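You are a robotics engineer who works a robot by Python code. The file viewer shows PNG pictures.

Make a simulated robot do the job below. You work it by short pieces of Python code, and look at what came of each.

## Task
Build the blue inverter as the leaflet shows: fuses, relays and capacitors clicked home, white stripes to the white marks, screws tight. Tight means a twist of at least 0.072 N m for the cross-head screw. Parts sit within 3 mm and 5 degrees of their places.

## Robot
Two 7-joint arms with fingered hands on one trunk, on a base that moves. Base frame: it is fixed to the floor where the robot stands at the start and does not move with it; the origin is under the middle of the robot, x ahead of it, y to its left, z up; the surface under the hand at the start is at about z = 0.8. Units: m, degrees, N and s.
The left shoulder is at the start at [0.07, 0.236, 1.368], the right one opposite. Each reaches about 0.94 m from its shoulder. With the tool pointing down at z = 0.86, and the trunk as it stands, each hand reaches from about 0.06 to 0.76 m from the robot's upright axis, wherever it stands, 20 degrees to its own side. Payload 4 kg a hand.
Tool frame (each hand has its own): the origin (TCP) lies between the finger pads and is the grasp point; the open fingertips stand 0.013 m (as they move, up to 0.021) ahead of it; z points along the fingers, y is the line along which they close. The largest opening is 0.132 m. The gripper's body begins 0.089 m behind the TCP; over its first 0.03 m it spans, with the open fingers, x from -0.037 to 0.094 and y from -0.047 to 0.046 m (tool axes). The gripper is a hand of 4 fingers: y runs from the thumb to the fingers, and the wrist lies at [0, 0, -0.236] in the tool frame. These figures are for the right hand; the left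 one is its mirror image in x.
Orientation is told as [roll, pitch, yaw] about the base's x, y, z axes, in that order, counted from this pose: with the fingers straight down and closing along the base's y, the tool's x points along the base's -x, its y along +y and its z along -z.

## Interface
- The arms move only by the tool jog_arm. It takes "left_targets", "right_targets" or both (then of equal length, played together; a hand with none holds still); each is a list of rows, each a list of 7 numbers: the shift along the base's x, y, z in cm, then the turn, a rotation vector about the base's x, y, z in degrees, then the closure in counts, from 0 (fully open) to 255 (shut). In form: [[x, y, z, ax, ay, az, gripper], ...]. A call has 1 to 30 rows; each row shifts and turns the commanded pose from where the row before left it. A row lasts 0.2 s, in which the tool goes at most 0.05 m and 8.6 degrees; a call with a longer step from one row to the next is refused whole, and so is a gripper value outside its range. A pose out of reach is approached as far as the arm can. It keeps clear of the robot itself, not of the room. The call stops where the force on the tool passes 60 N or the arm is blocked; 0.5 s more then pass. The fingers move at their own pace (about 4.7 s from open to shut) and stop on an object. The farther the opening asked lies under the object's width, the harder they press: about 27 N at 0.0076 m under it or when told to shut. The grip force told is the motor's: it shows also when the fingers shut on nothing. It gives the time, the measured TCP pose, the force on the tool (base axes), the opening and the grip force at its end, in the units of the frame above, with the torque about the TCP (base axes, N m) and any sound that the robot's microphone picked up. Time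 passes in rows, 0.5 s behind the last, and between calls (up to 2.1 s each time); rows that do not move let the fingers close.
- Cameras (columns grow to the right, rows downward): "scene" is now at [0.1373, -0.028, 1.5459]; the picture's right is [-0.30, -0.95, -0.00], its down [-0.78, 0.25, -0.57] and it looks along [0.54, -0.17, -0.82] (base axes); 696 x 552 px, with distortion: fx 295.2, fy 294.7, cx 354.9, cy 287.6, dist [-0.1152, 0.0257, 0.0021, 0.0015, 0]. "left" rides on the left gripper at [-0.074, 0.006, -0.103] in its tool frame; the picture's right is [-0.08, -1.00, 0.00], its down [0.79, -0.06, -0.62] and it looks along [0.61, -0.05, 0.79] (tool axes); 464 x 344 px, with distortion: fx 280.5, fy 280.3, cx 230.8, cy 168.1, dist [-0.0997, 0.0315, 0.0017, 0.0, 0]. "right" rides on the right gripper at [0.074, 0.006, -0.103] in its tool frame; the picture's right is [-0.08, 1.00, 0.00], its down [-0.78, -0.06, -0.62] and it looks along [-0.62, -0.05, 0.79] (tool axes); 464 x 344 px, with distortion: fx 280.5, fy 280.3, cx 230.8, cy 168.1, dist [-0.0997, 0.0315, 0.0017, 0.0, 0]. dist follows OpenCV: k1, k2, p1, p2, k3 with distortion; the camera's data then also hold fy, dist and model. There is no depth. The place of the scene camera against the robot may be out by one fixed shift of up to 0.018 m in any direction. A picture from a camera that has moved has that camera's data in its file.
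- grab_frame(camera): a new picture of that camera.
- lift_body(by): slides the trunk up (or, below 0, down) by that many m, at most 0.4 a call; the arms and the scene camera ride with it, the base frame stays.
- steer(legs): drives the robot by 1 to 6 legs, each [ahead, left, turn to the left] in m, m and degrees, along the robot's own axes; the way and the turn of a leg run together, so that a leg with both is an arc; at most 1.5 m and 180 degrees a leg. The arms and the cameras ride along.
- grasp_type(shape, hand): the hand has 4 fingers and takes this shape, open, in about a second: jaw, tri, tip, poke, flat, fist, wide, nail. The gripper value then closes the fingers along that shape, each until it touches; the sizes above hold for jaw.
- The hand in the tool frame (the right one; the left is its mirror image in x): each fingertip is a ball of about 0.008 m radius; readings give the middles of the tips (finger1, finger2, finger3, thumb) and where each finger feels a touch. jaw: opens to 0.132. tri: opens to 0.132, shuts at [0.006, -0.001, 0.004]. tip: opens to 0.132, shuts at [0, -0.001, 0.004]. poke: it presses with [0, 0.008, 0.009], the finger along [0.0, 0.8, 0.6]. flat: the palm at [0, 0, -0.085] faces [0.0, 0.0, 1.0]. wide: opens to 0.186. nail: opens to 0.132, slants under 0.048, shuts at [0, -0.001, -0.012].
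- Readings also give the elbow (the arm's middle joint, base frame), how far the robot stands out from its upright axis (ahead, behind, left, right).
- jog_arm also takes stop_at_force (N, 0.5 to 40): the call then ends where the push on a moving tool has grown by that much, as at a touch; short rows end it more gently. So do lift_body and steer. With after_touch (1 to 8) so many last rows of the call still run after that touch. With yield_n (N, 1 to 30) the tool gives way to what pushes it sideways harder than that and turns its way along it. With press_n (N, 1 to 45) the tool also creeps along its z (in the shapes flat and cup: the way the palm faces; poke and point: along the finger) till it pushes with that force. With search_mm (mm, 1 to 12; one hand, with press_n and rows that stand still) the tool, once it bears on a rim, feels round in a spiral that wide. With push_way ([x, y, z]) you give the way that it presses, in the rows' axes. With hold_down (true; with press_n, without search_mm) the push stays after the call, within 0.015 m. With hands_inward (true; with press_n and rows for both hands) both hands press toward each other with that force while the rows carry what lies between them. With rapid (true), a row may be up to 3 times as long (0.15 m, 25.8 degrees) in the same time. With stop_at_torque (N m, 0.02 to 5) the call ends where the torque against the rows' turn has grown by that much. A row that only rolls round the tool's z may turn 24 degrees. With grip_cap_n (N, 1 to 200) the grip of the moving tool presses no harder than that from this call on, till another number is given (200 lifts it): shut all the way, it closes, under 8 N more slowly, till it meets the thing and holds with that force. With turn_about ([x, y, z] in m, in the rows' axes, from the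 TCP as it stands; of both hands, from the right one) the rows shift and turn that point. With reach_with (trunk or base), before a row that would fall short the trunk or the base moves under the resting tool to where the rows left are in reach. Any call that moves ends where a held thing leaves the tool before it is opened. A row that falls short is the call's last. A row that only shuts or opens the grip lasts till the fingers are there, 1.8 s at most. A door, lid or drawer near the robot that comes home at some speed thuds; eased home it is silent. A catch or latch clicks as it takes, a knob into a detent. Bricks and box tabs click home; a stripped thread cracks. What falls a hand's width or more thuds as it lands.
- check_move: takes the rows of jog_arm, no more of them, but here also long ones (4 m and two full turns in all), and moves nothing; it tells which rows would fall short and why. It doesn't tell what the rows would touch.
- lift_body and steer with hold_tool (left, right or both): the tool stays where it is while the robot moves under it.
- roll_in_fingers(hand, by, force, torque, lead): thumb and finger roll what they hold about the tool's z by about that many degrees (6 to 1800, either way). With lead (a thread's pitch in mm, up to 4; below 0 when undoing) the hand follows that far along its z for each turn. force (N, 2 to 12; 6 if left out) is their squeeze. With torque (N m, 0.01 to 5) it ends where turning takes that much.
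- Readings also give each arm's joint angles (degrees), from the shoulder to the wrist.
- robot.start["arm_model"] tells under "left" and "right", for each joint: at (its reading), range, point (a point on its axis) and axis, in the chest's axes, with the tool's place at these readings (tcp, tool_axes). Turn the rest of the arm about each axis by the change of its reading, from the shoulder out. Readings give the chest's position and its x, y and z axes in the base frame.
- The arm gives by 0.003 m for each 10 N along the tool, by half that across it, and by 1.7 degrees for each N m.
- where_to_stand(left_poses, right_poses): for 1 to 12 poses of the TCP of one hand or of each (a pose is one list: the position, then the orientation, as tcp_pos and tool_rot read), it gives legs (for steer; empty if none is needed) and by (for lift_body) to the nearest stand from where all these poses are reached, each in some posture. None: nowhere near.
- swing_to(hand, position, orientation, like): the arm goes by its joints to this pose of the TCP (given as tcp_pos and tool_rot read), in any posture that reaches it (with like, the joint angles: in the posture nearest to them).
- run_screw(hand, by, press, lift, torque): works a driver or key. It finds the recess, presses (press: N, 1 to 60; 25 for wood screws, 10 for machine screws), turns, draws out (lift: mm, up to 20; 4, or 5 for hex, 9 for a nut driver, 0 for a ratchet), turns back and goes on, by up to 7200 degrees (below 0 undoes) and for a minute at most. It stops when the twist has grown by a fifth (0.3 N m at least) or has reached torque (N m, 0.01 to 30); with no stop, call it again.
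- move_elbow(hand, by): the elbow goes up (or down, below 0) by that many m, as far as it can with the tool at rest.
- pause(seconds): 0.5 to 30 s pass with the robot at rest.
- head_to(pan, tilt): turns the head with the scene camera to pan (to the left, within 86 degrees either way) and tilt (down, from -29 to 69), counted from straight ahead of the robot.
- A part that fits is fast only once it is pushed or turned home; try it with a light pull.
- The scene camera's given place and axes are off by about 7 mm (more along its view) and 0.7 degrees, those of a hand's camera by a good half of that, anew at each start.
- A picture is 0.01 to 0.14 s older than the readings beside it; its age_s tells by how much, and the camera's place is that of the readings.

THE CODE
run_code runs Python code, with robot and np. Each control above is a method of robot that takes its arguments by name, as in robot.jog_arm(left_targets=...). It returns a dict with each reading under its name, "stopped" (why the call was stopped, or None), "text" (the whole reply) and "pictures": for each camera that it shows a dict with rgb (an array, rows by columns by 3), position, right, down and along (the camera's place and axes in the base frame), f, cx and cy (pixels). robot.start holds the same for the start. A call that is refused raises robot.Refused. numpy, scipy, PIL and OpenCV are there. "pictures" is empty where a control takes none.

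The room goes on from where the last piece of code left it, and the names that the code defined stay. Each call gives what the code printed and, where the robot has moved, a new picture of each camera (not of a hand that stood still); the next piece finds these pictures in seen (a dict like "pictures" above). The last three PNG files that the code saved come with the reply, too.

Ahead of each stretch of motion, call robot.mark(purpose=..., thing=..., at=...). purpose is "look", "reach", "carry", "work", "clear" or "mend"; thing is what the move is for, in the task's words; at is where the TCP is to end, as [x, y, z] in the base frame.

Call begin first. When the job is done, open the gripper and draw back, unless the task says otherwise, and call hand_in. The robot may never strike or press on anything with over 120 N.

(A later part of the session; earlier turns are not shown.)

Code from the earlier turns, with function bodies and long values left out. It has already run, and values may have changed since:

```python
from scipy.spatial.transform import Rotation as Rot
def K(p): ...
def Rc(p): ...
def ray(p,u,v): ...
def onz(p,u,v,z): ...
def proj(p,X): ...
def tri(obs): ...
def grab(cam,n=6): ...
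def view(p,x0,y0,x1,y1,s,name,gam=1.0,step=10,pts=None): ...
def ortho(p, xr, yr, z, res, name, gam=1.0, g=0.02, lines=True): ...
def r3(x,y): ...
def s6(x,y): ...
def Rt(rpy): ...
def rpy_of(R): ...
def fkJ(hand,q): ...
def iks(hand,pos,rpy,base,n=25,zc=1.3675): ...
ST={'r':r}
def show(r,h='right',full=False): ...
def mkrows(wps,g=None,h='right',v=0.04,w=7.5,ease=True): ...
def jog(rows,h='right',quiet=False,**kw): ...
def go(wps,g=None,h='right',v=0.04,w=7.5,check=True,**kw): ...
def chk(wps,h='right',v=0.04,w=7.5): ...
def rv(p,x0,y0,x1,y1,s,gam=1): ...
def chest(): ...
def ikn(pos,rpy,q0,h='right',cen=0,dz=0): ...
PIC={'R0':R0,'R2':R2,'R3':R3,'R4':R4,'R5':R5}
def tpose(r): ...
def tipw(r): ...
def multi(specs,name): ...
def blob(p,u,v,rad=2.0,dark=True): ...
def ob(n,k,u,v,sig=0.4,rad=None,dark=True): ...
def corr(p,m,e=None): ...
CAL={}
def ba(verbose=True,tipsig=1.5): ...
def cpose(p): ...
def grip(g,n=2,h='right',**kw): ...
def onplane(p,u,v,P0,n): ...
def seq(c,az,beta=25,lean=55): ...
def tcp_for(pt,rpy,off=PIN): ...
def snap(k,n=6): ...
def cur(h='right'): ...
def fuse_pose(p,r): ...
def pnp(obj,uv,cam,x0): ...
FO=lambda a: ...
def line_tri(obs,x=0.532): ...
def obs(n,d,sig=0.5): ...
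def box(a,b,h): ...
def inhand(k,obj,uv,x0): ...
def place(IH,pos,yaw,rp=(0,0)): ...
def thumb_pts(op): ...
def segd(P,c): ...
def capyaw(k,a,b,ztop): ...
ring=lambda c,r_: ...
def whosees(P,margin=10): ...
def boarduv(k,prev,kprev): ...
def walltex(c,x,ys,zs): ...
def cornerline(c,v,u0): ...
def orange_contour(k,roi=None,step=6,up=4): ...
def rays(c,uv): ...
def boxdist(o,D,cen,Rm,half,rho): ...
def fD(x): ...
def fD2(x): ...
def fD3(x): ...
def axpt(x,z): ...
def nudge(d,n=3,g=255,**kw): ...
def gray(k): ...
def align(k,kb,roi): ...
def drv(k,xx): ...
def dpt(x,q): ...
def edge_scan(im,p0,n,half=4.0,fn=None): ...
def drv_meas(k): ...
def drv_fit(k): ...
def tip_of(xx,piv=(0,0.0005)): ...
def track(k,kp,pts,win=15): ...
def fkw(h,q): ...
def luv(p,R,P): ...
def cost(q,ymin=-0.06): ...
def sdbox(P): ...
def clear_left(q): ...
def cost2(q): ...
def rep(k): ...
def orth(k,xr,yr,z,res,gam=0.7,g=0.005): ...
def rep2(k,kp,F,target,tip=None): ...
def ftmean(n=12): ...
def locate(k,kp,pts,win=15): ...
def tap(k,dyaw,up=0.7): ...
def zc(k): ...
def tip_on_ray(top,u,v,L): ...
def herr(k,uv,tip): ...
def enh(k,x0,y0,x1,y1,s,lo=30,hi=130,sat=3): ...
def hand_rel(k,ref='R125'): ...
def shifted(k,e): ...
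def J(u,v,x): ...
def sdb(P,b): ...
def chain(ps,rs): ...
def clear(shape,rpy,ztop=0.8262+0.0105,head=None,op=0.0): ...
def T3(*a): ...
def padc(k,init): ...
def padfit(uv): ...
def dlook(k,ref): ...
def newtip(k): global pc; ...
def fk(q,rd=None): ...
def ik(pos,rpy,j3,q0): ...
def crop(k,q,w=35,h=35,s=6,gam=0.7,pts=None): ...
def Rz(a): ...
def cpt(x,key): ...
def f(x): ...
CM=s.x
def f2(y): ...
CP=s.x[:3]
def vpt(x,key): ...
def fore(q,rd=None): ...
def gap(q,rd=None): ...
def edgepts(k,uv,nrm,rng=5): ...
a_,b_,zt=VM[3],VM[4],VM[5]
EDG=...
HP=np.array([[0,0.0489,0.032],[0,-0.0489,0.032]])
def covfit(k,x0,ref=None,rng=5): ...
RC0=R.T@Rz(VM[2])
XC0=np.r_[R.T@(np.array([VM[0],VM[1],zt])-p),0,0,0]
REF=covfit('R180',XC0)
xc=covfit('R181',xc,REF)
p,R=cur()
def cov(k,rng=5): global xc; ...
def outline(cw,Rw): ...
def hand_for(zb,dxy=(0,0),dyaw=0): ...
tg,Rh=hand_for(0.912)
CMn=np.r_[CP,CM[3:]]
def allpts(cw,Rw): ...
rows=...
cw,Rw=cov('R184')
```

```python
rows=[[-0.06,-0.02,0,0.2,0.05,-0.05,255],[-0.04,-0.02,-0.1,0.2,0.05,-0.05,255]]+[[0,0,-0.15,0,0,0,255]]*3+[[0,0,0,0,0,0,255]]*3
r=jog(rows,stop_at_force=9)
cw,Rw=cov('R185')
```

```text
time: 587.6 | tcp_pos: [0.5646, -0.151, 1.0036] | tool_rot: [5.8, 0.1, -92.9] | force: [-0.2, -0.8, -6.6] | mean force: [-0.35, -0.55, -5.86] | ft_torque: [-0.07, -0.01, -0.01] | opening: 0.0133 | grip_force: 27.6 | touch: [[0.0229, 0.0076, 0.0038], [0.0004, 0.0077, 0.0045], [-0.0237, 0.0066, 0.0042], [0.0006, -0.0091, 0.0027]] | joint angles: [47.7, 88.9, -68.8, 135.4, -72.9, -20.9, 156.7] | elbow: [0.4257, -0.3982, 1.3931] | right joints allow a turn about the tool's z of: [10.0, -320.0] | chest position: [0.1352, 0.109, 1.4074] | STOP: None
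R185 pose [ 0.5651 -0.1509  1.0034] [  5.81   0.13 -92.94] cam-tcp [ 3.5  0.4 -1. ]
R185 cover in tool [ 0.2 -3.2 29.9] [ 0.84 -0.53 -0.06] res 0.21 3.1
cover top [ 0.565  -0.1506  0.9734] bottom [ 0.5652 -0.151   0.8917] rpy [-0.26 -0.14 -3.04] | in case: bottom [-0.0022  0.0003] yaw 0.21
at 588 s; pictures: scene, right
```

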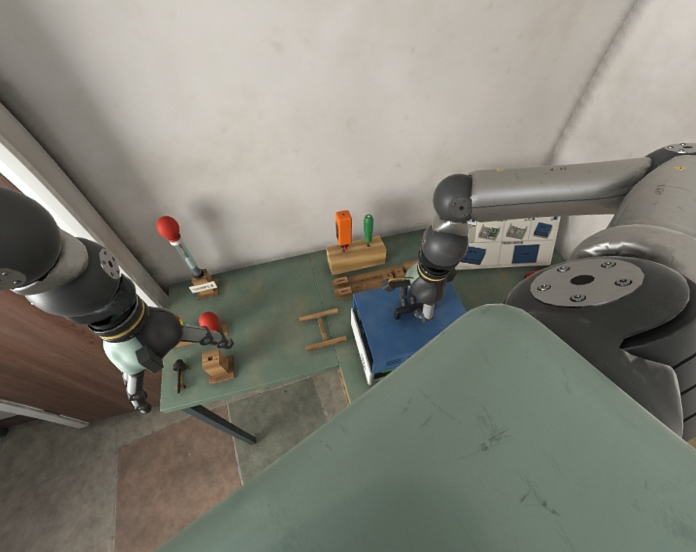

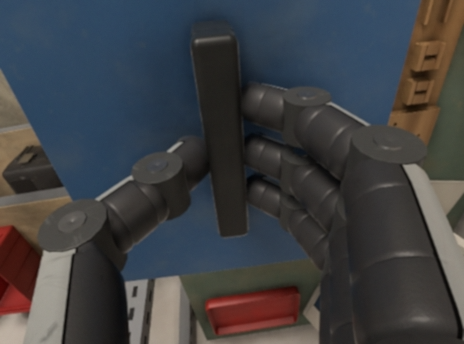

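```python
rows=[[0.06,-0.03,-0.05,0,0,-0.05,255],[0.03,-0.03,-0.12,0,0,-0.05,255]]+[[0,0,-0.15,0,0,0,255]]*3+[[0,0,-0.3,0,0,0,255]]*3
r=jog(rows,stop_at_force=7)
cw,Rw=cov('R186');snap('S186',12);snap('L186',12)
multi([(CAL['S186'],335,265,475,395,6,0.7,allpts(cw,Rw)),(CAL['L186'],370,20,464,200,6,0.7,allpts(cw,Rw))],'b.png')
```

```text
time: 589.6 | tcp_pos: [0.568, -0.1516, 0.9881] | tool_rot: [5.7, 0.0, -93.5] | force: [0.0, -0.2, -5.5] | ft_torque: [-0.04, -0.01, 0.08] | opening: 0.0133 | grip_force: 27.3 | touch: [[0.0231, 0.0071, 0.0041], [0.0, 0.0066, 0.0041], [-0.0225, 0.0069, 0.0037], [0.0004, -0.0086, 0.0029]] | joint angles: [46.1, 88.0, -70.0, 133.6, -70.6, -22.6, 155.5] | elbow: [0.4282, -0.3994, 1.3846] | right joints allow a turn about the tool's z of: [10.0, -320.0] | chest position: [0.1353, 0.109, 1.4074] | STOP: None
R186 pose [ 0.5682 -0.1514  0.9881] [  5.69   0.02 -93.45] cam-tcp [ 1.4  1.2 -0.2]
R186 cover in tool [ 0.3 -3.3 29.9] [ 0.95 -0.32 -0.46] res 0.13 1.19
cover top [ 0.5679 -0.1511  0.958 ] bottom [ 0.5678 -0.1513  0.8763] rpy [-0.18  0.09 -3.15] | in case: bottom [0.0005 0.0002] yaw 0.11
at 590 s; pictures: scene, right, b.png
```

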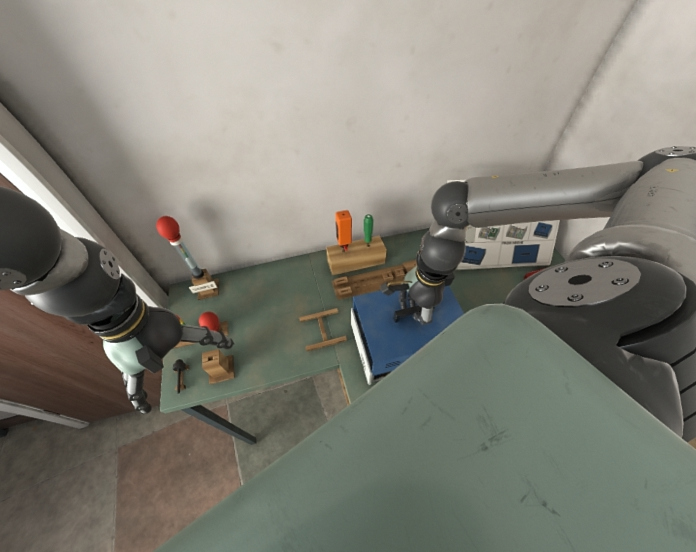

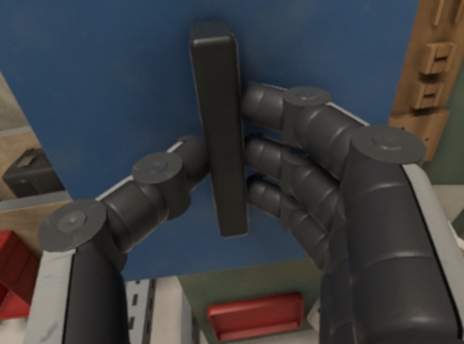

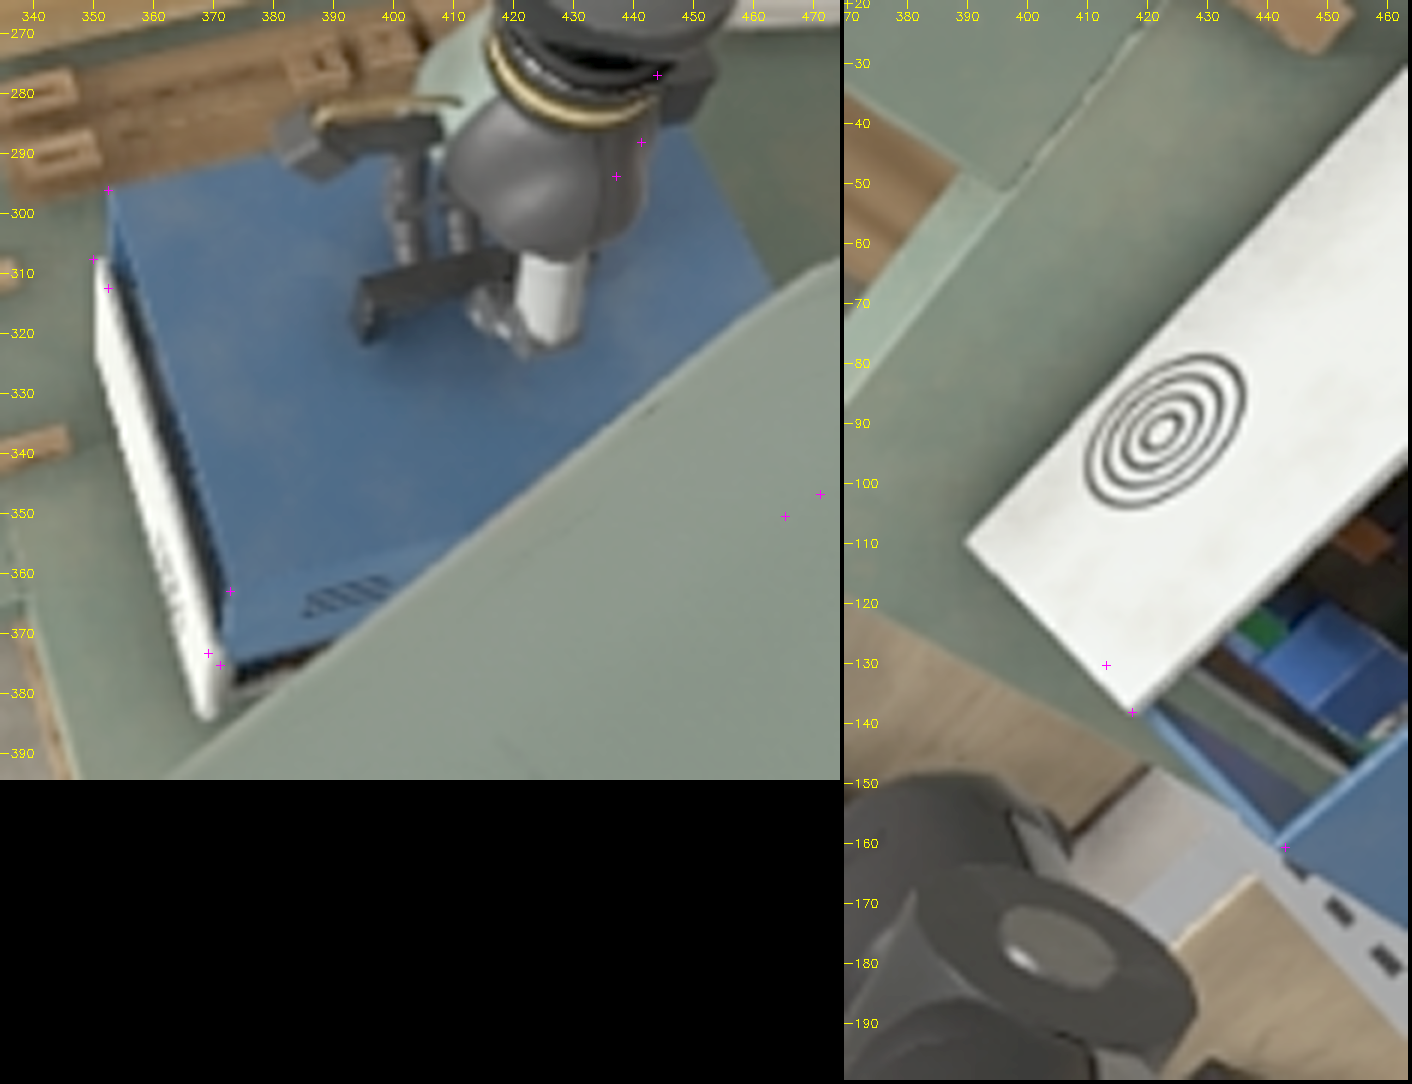

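```python
rows=[[0,0,-0.3,0,0,0.15,255],[0,0,-0.5,0,0,0.15,255]]+[[0,0,-0.5,0,0,0,255]]*9+[[0,0,-0.3,0,0,0,255]]+[[0,0,-0.15,0,0,0,255]]*9
r=jog(rows,stop_at_force=10)
cw,Rw=cov('R187');snap('S187',12);snap('L187',12)
view(CAL['R187'],0,0,464,344,2,'a.png',gam=0.7,step=20,pts=outline(cw,Rw))
multi([(CAL['S187'],335,265,475,395,6,0.7,allpts(cw,Rw)),(CAL['L187'],370,20,464,200,6,0.7,allpts(cw,Rw))],'b.png')
```

```text
time: 594.4 | tcp_pos: [0.5672, -0.1515, 0.925] | tool_rot: [5.6, 0.0, -92.9] | force: [0.1, -1.2, -3.9] | ft_torque: [-0.01, 0.07, 0.02] | opening: 0.0135 | grip_force: 27.0 | touch: [[0.0231, 0.0073, 0.0034], [0.0001, 0.0073, 0.0044], [-0.0232, 0.0071, 0.0038], [-0.0002, -0.0091, 0.0038]] | joint angles: [39.5, 83.7, -74.2, 126.0, -60.2, -28.6, 147.5] | elbow: [0.4419, -0.3896, 1.3608] | right joints allow a turn about the tool's z of: [20.0, -320.0] | chest position: [0.1357, 0.109, 1.4063] | stopped in row 21 (right hand): the force on the tool changed by as much as was asked; the commanded pose now lies on the row's line, as far along as the tool got | STOP: stopped in row 21 (right hand): the force on the tool changed by as much as was asked; the commanded pose now lies on the row's line, as far along as the tool got
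R187 pose [ 0.5674 -0.1514  0.925 ] [  5.59  -0.03 -92.99] cam-tcp [ 1.6  0.9 -0.2]
R187 cover in tool [ 0.4 -3.5 29.8] [ 0.69 -0.07  0.06] res 0.2 2.58
cover top [ 0.5669 -0.151   0.8949] bottom [ 0.567  -0.1509  0.8132] rpy [ 0.06 -0.07 -3.17] | in case: bottom [-0.0003  0.0006] yaw 0.09
at 594 s; pictures: scene, right, a.png, b.png
```

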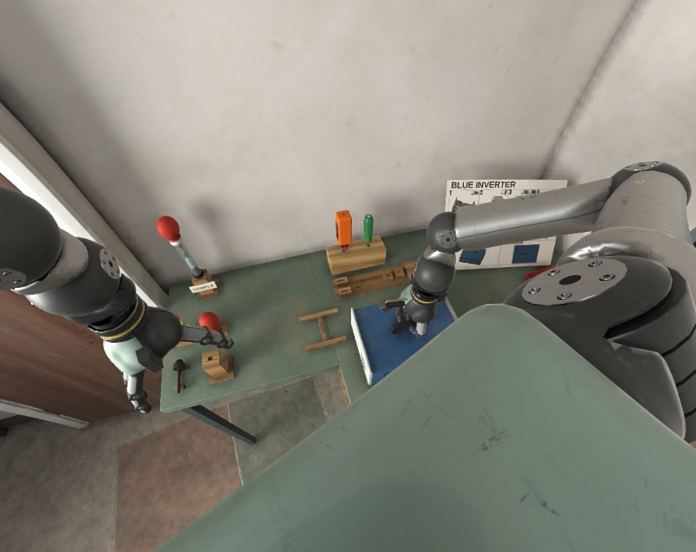

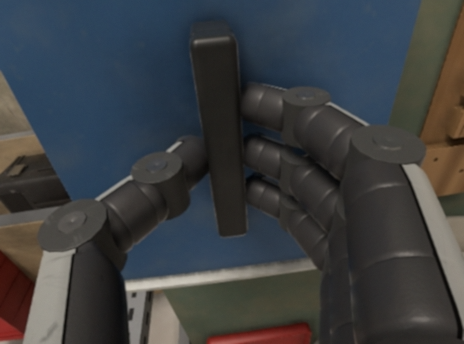

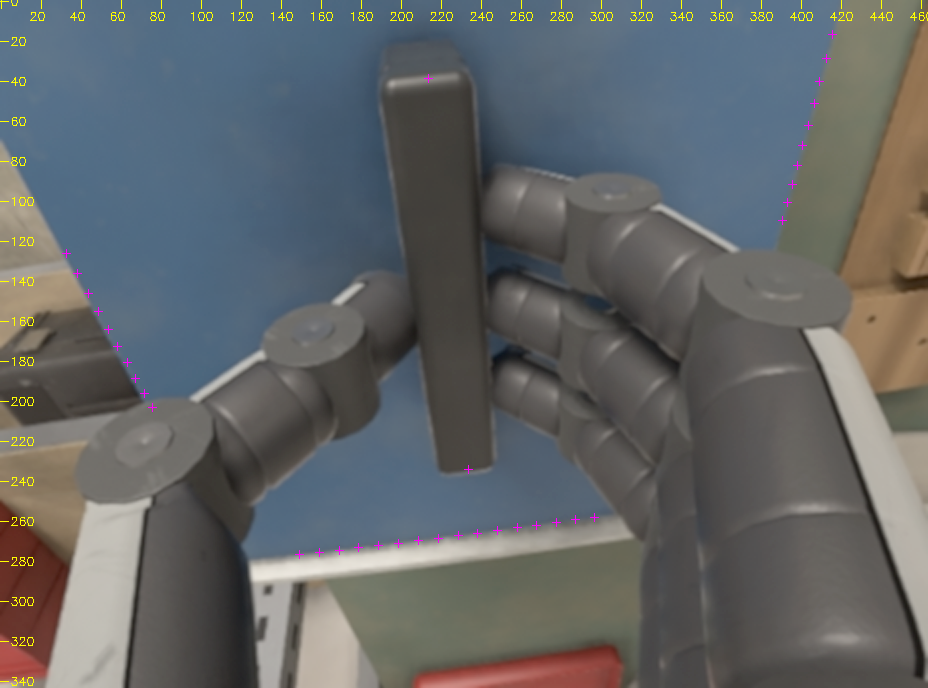

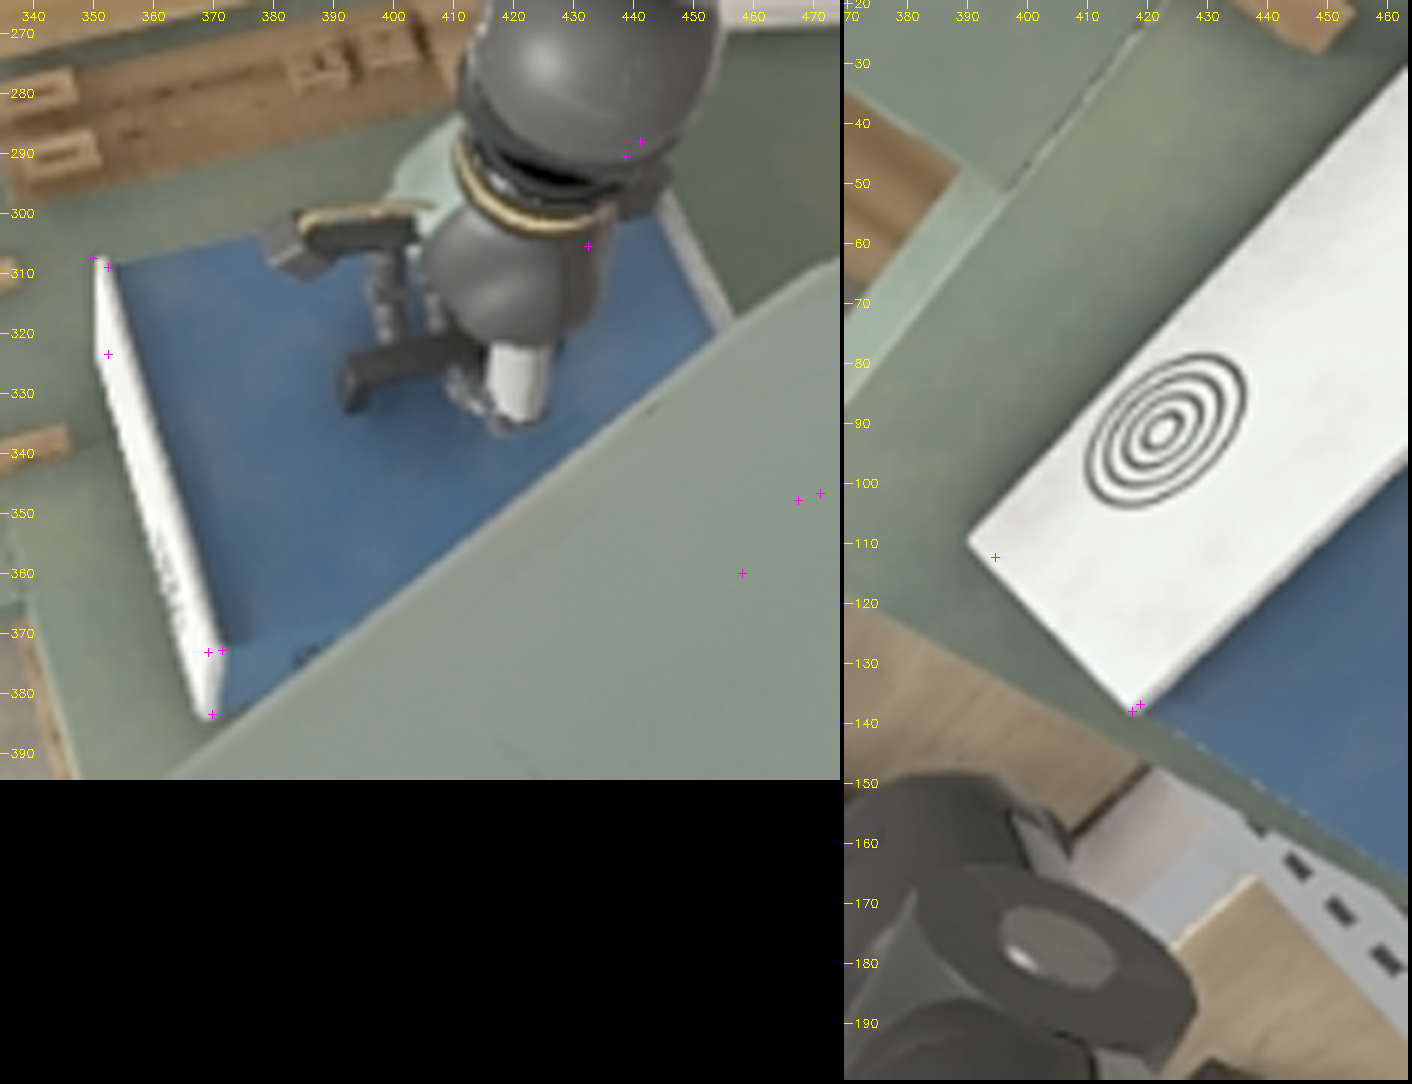

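```python
robot.mark(purpose='work',thing='blue cover',at=[0.567,-0.1515,0.924])
r=jog([[0,0,-0.2,0,0,0,255]]*3+[[0,0,0,0,0,0,255]],stop_at_force=22)
cw,Rw=cov('R188')
```

```text
time: 595.3 | tcp_pos: [0.5676, -0.1523, 0.9243] | tool_rot: [5.8, -0.2, -92.9] | force: [-0.5, -4.3, 10.8] | ft_torque: [-0.06, 0.09, 0.0] | opening: 0.013 | grip_force: 26.7 | touch: [[0.0235, 0.0066, 0.0046], [0.0004, 0.0071, 0.0042], [-0.0227, 0.0069, 0.0042], [-0.0001, -0.0095, 0.0032]] | joint angles: [39.2, 83.5, -74.2, 125.7, -59.9, -28.8, 147.2] | elbow: [0.4419, -0.3855, 1.3586] | right joints allow a turn about the tool's z of: [20.0, -320.0] | chest position: [0.1334, 0.1099, 1.4081] | STOP: None
R188 pose [ 0.5677 -0.1521  0.9244] [  5.83  -0.15 -92.89] cam-tcp [0.6 1.4 0.4]
R188 cover in tool [ 0.3 -3.5 29. ] [ 0.94 -0.03  0.07] res 0.17 1.63
cover top [ 0.5672 -0.1519  0.8952] bottom [ 0.5673 -0.1519  0.8135] rpy [-0.02 -0.06 -3.08] | in case: bottom [ 0.     -0.0004] yaw 0.17
at 595 s; pictures: scene
```

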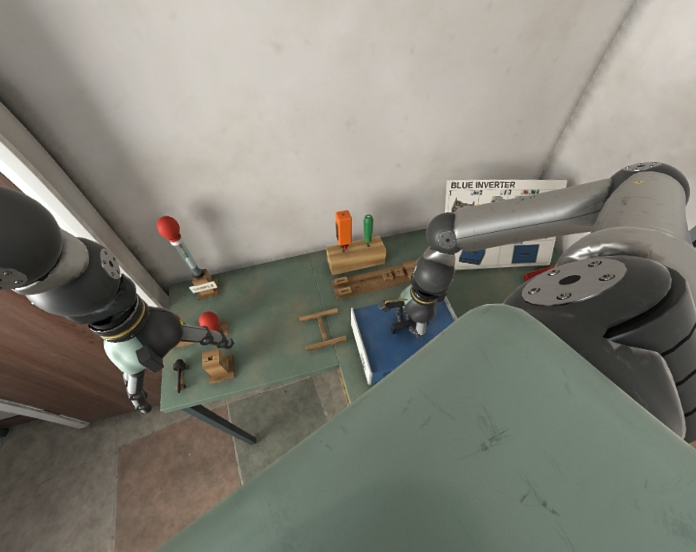

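```python
robot.mark(purpose='clear',thing='blue cover',at=[0.63,-0.15,1.06])
jog([[0,0,0.3,0,0,0,255],[0,0,0,0,0,0,190]],quiet=True)
p,R=cur()
go([(p+[0,0,0.04],None),((0.63,-0.15,1.06),(2,0,-88))],g=0,v=0.025)
snap('R189',10);snap('S189',10);snap('L189',8)
print(ST['r']['right_opening'])
Rw=Rz(CP[2]);cw=np.r_[CP[:2],0.8952]
view(CAL['R189'],0,0,464,344,2,'a.png',gam=0.7,step=20,pts=allpts(cw,Rw))
multi([(CAL['S189'],140,160,590,420,3,0.8),(CAL['S3'],130,150,590,420,3,0.8)],'b.png')
```

```text
time: 599.3 | tcp_pos: [0.6305, -0.1492, 1.0596] | tool_rot: [2.2, 0.1, -87.9] | force: [-0.2, 0.2, -0.6] | ft_torque: [0.01, 0.0, 0.0] | opening: 0.132 | grip_force: 0.1 | joint angles: [87.1, 83.6, -93.6, 124.8, -83.6, -6.0, 148.9] | elbow: [0.4623, -0.3835, 1.4035] | right joints allow a turn about the tool's z of: [20.0, -320.0] | chest position: [0.1356, 0.11, 1.4095] | STOP: None
R189 pose [ 0.6307 -0.1493  1.0597] [  2.19   0.11 -87.93] cam-tcp [ 1.4 -0.5  0.8]
0.132
at 599 s; pictures: scene, right, a.png, b.png
```

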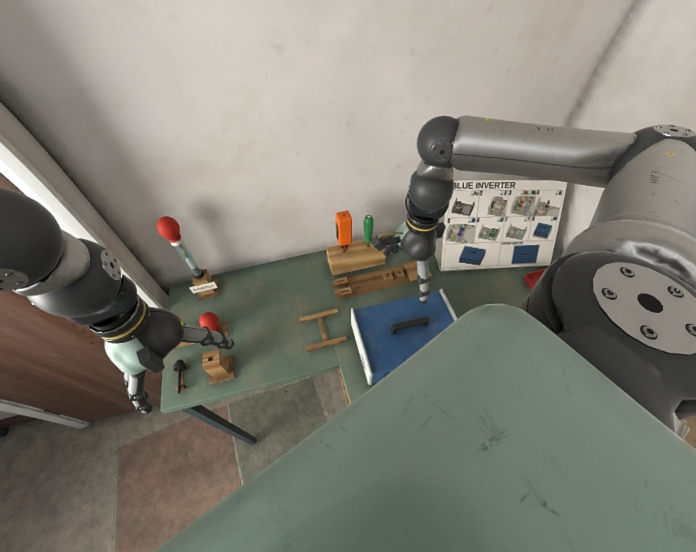

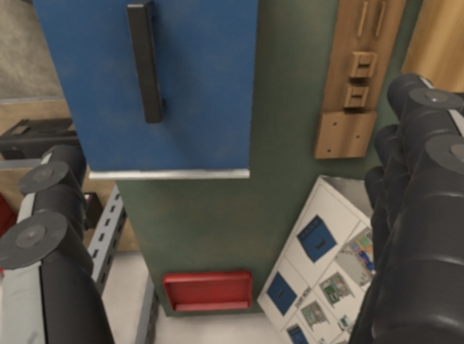

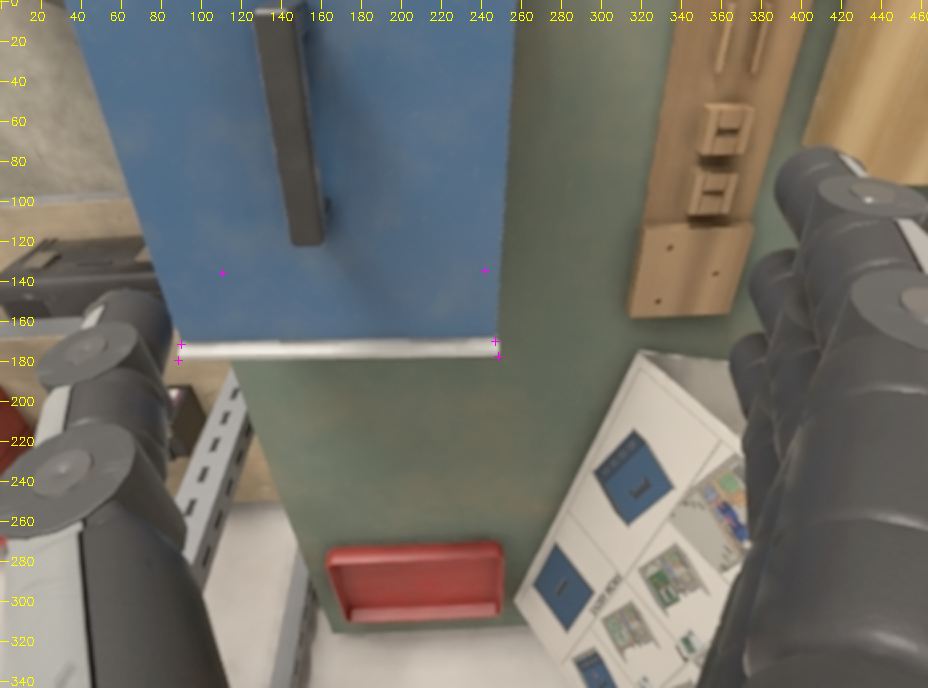

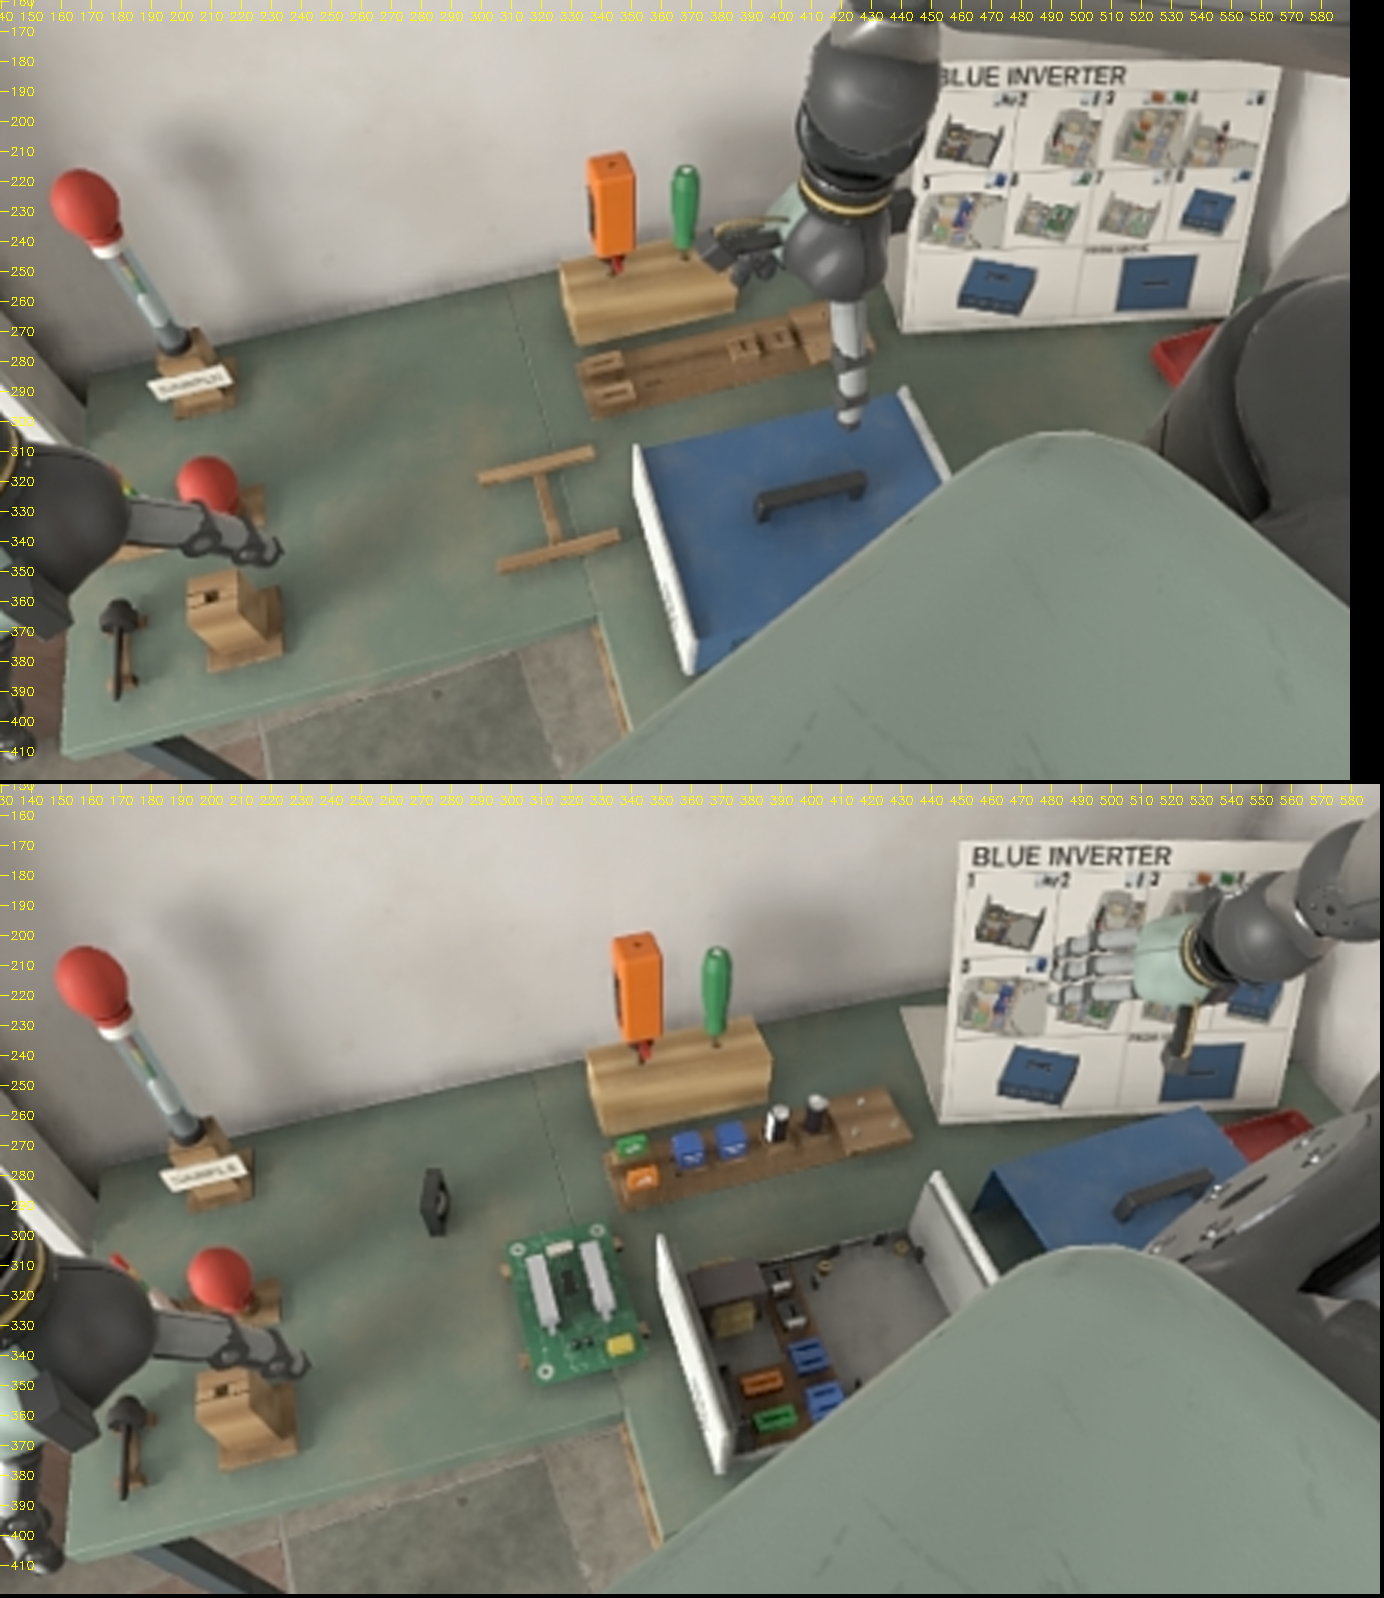

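Request:
hand_in()

```text
Handed in.
```

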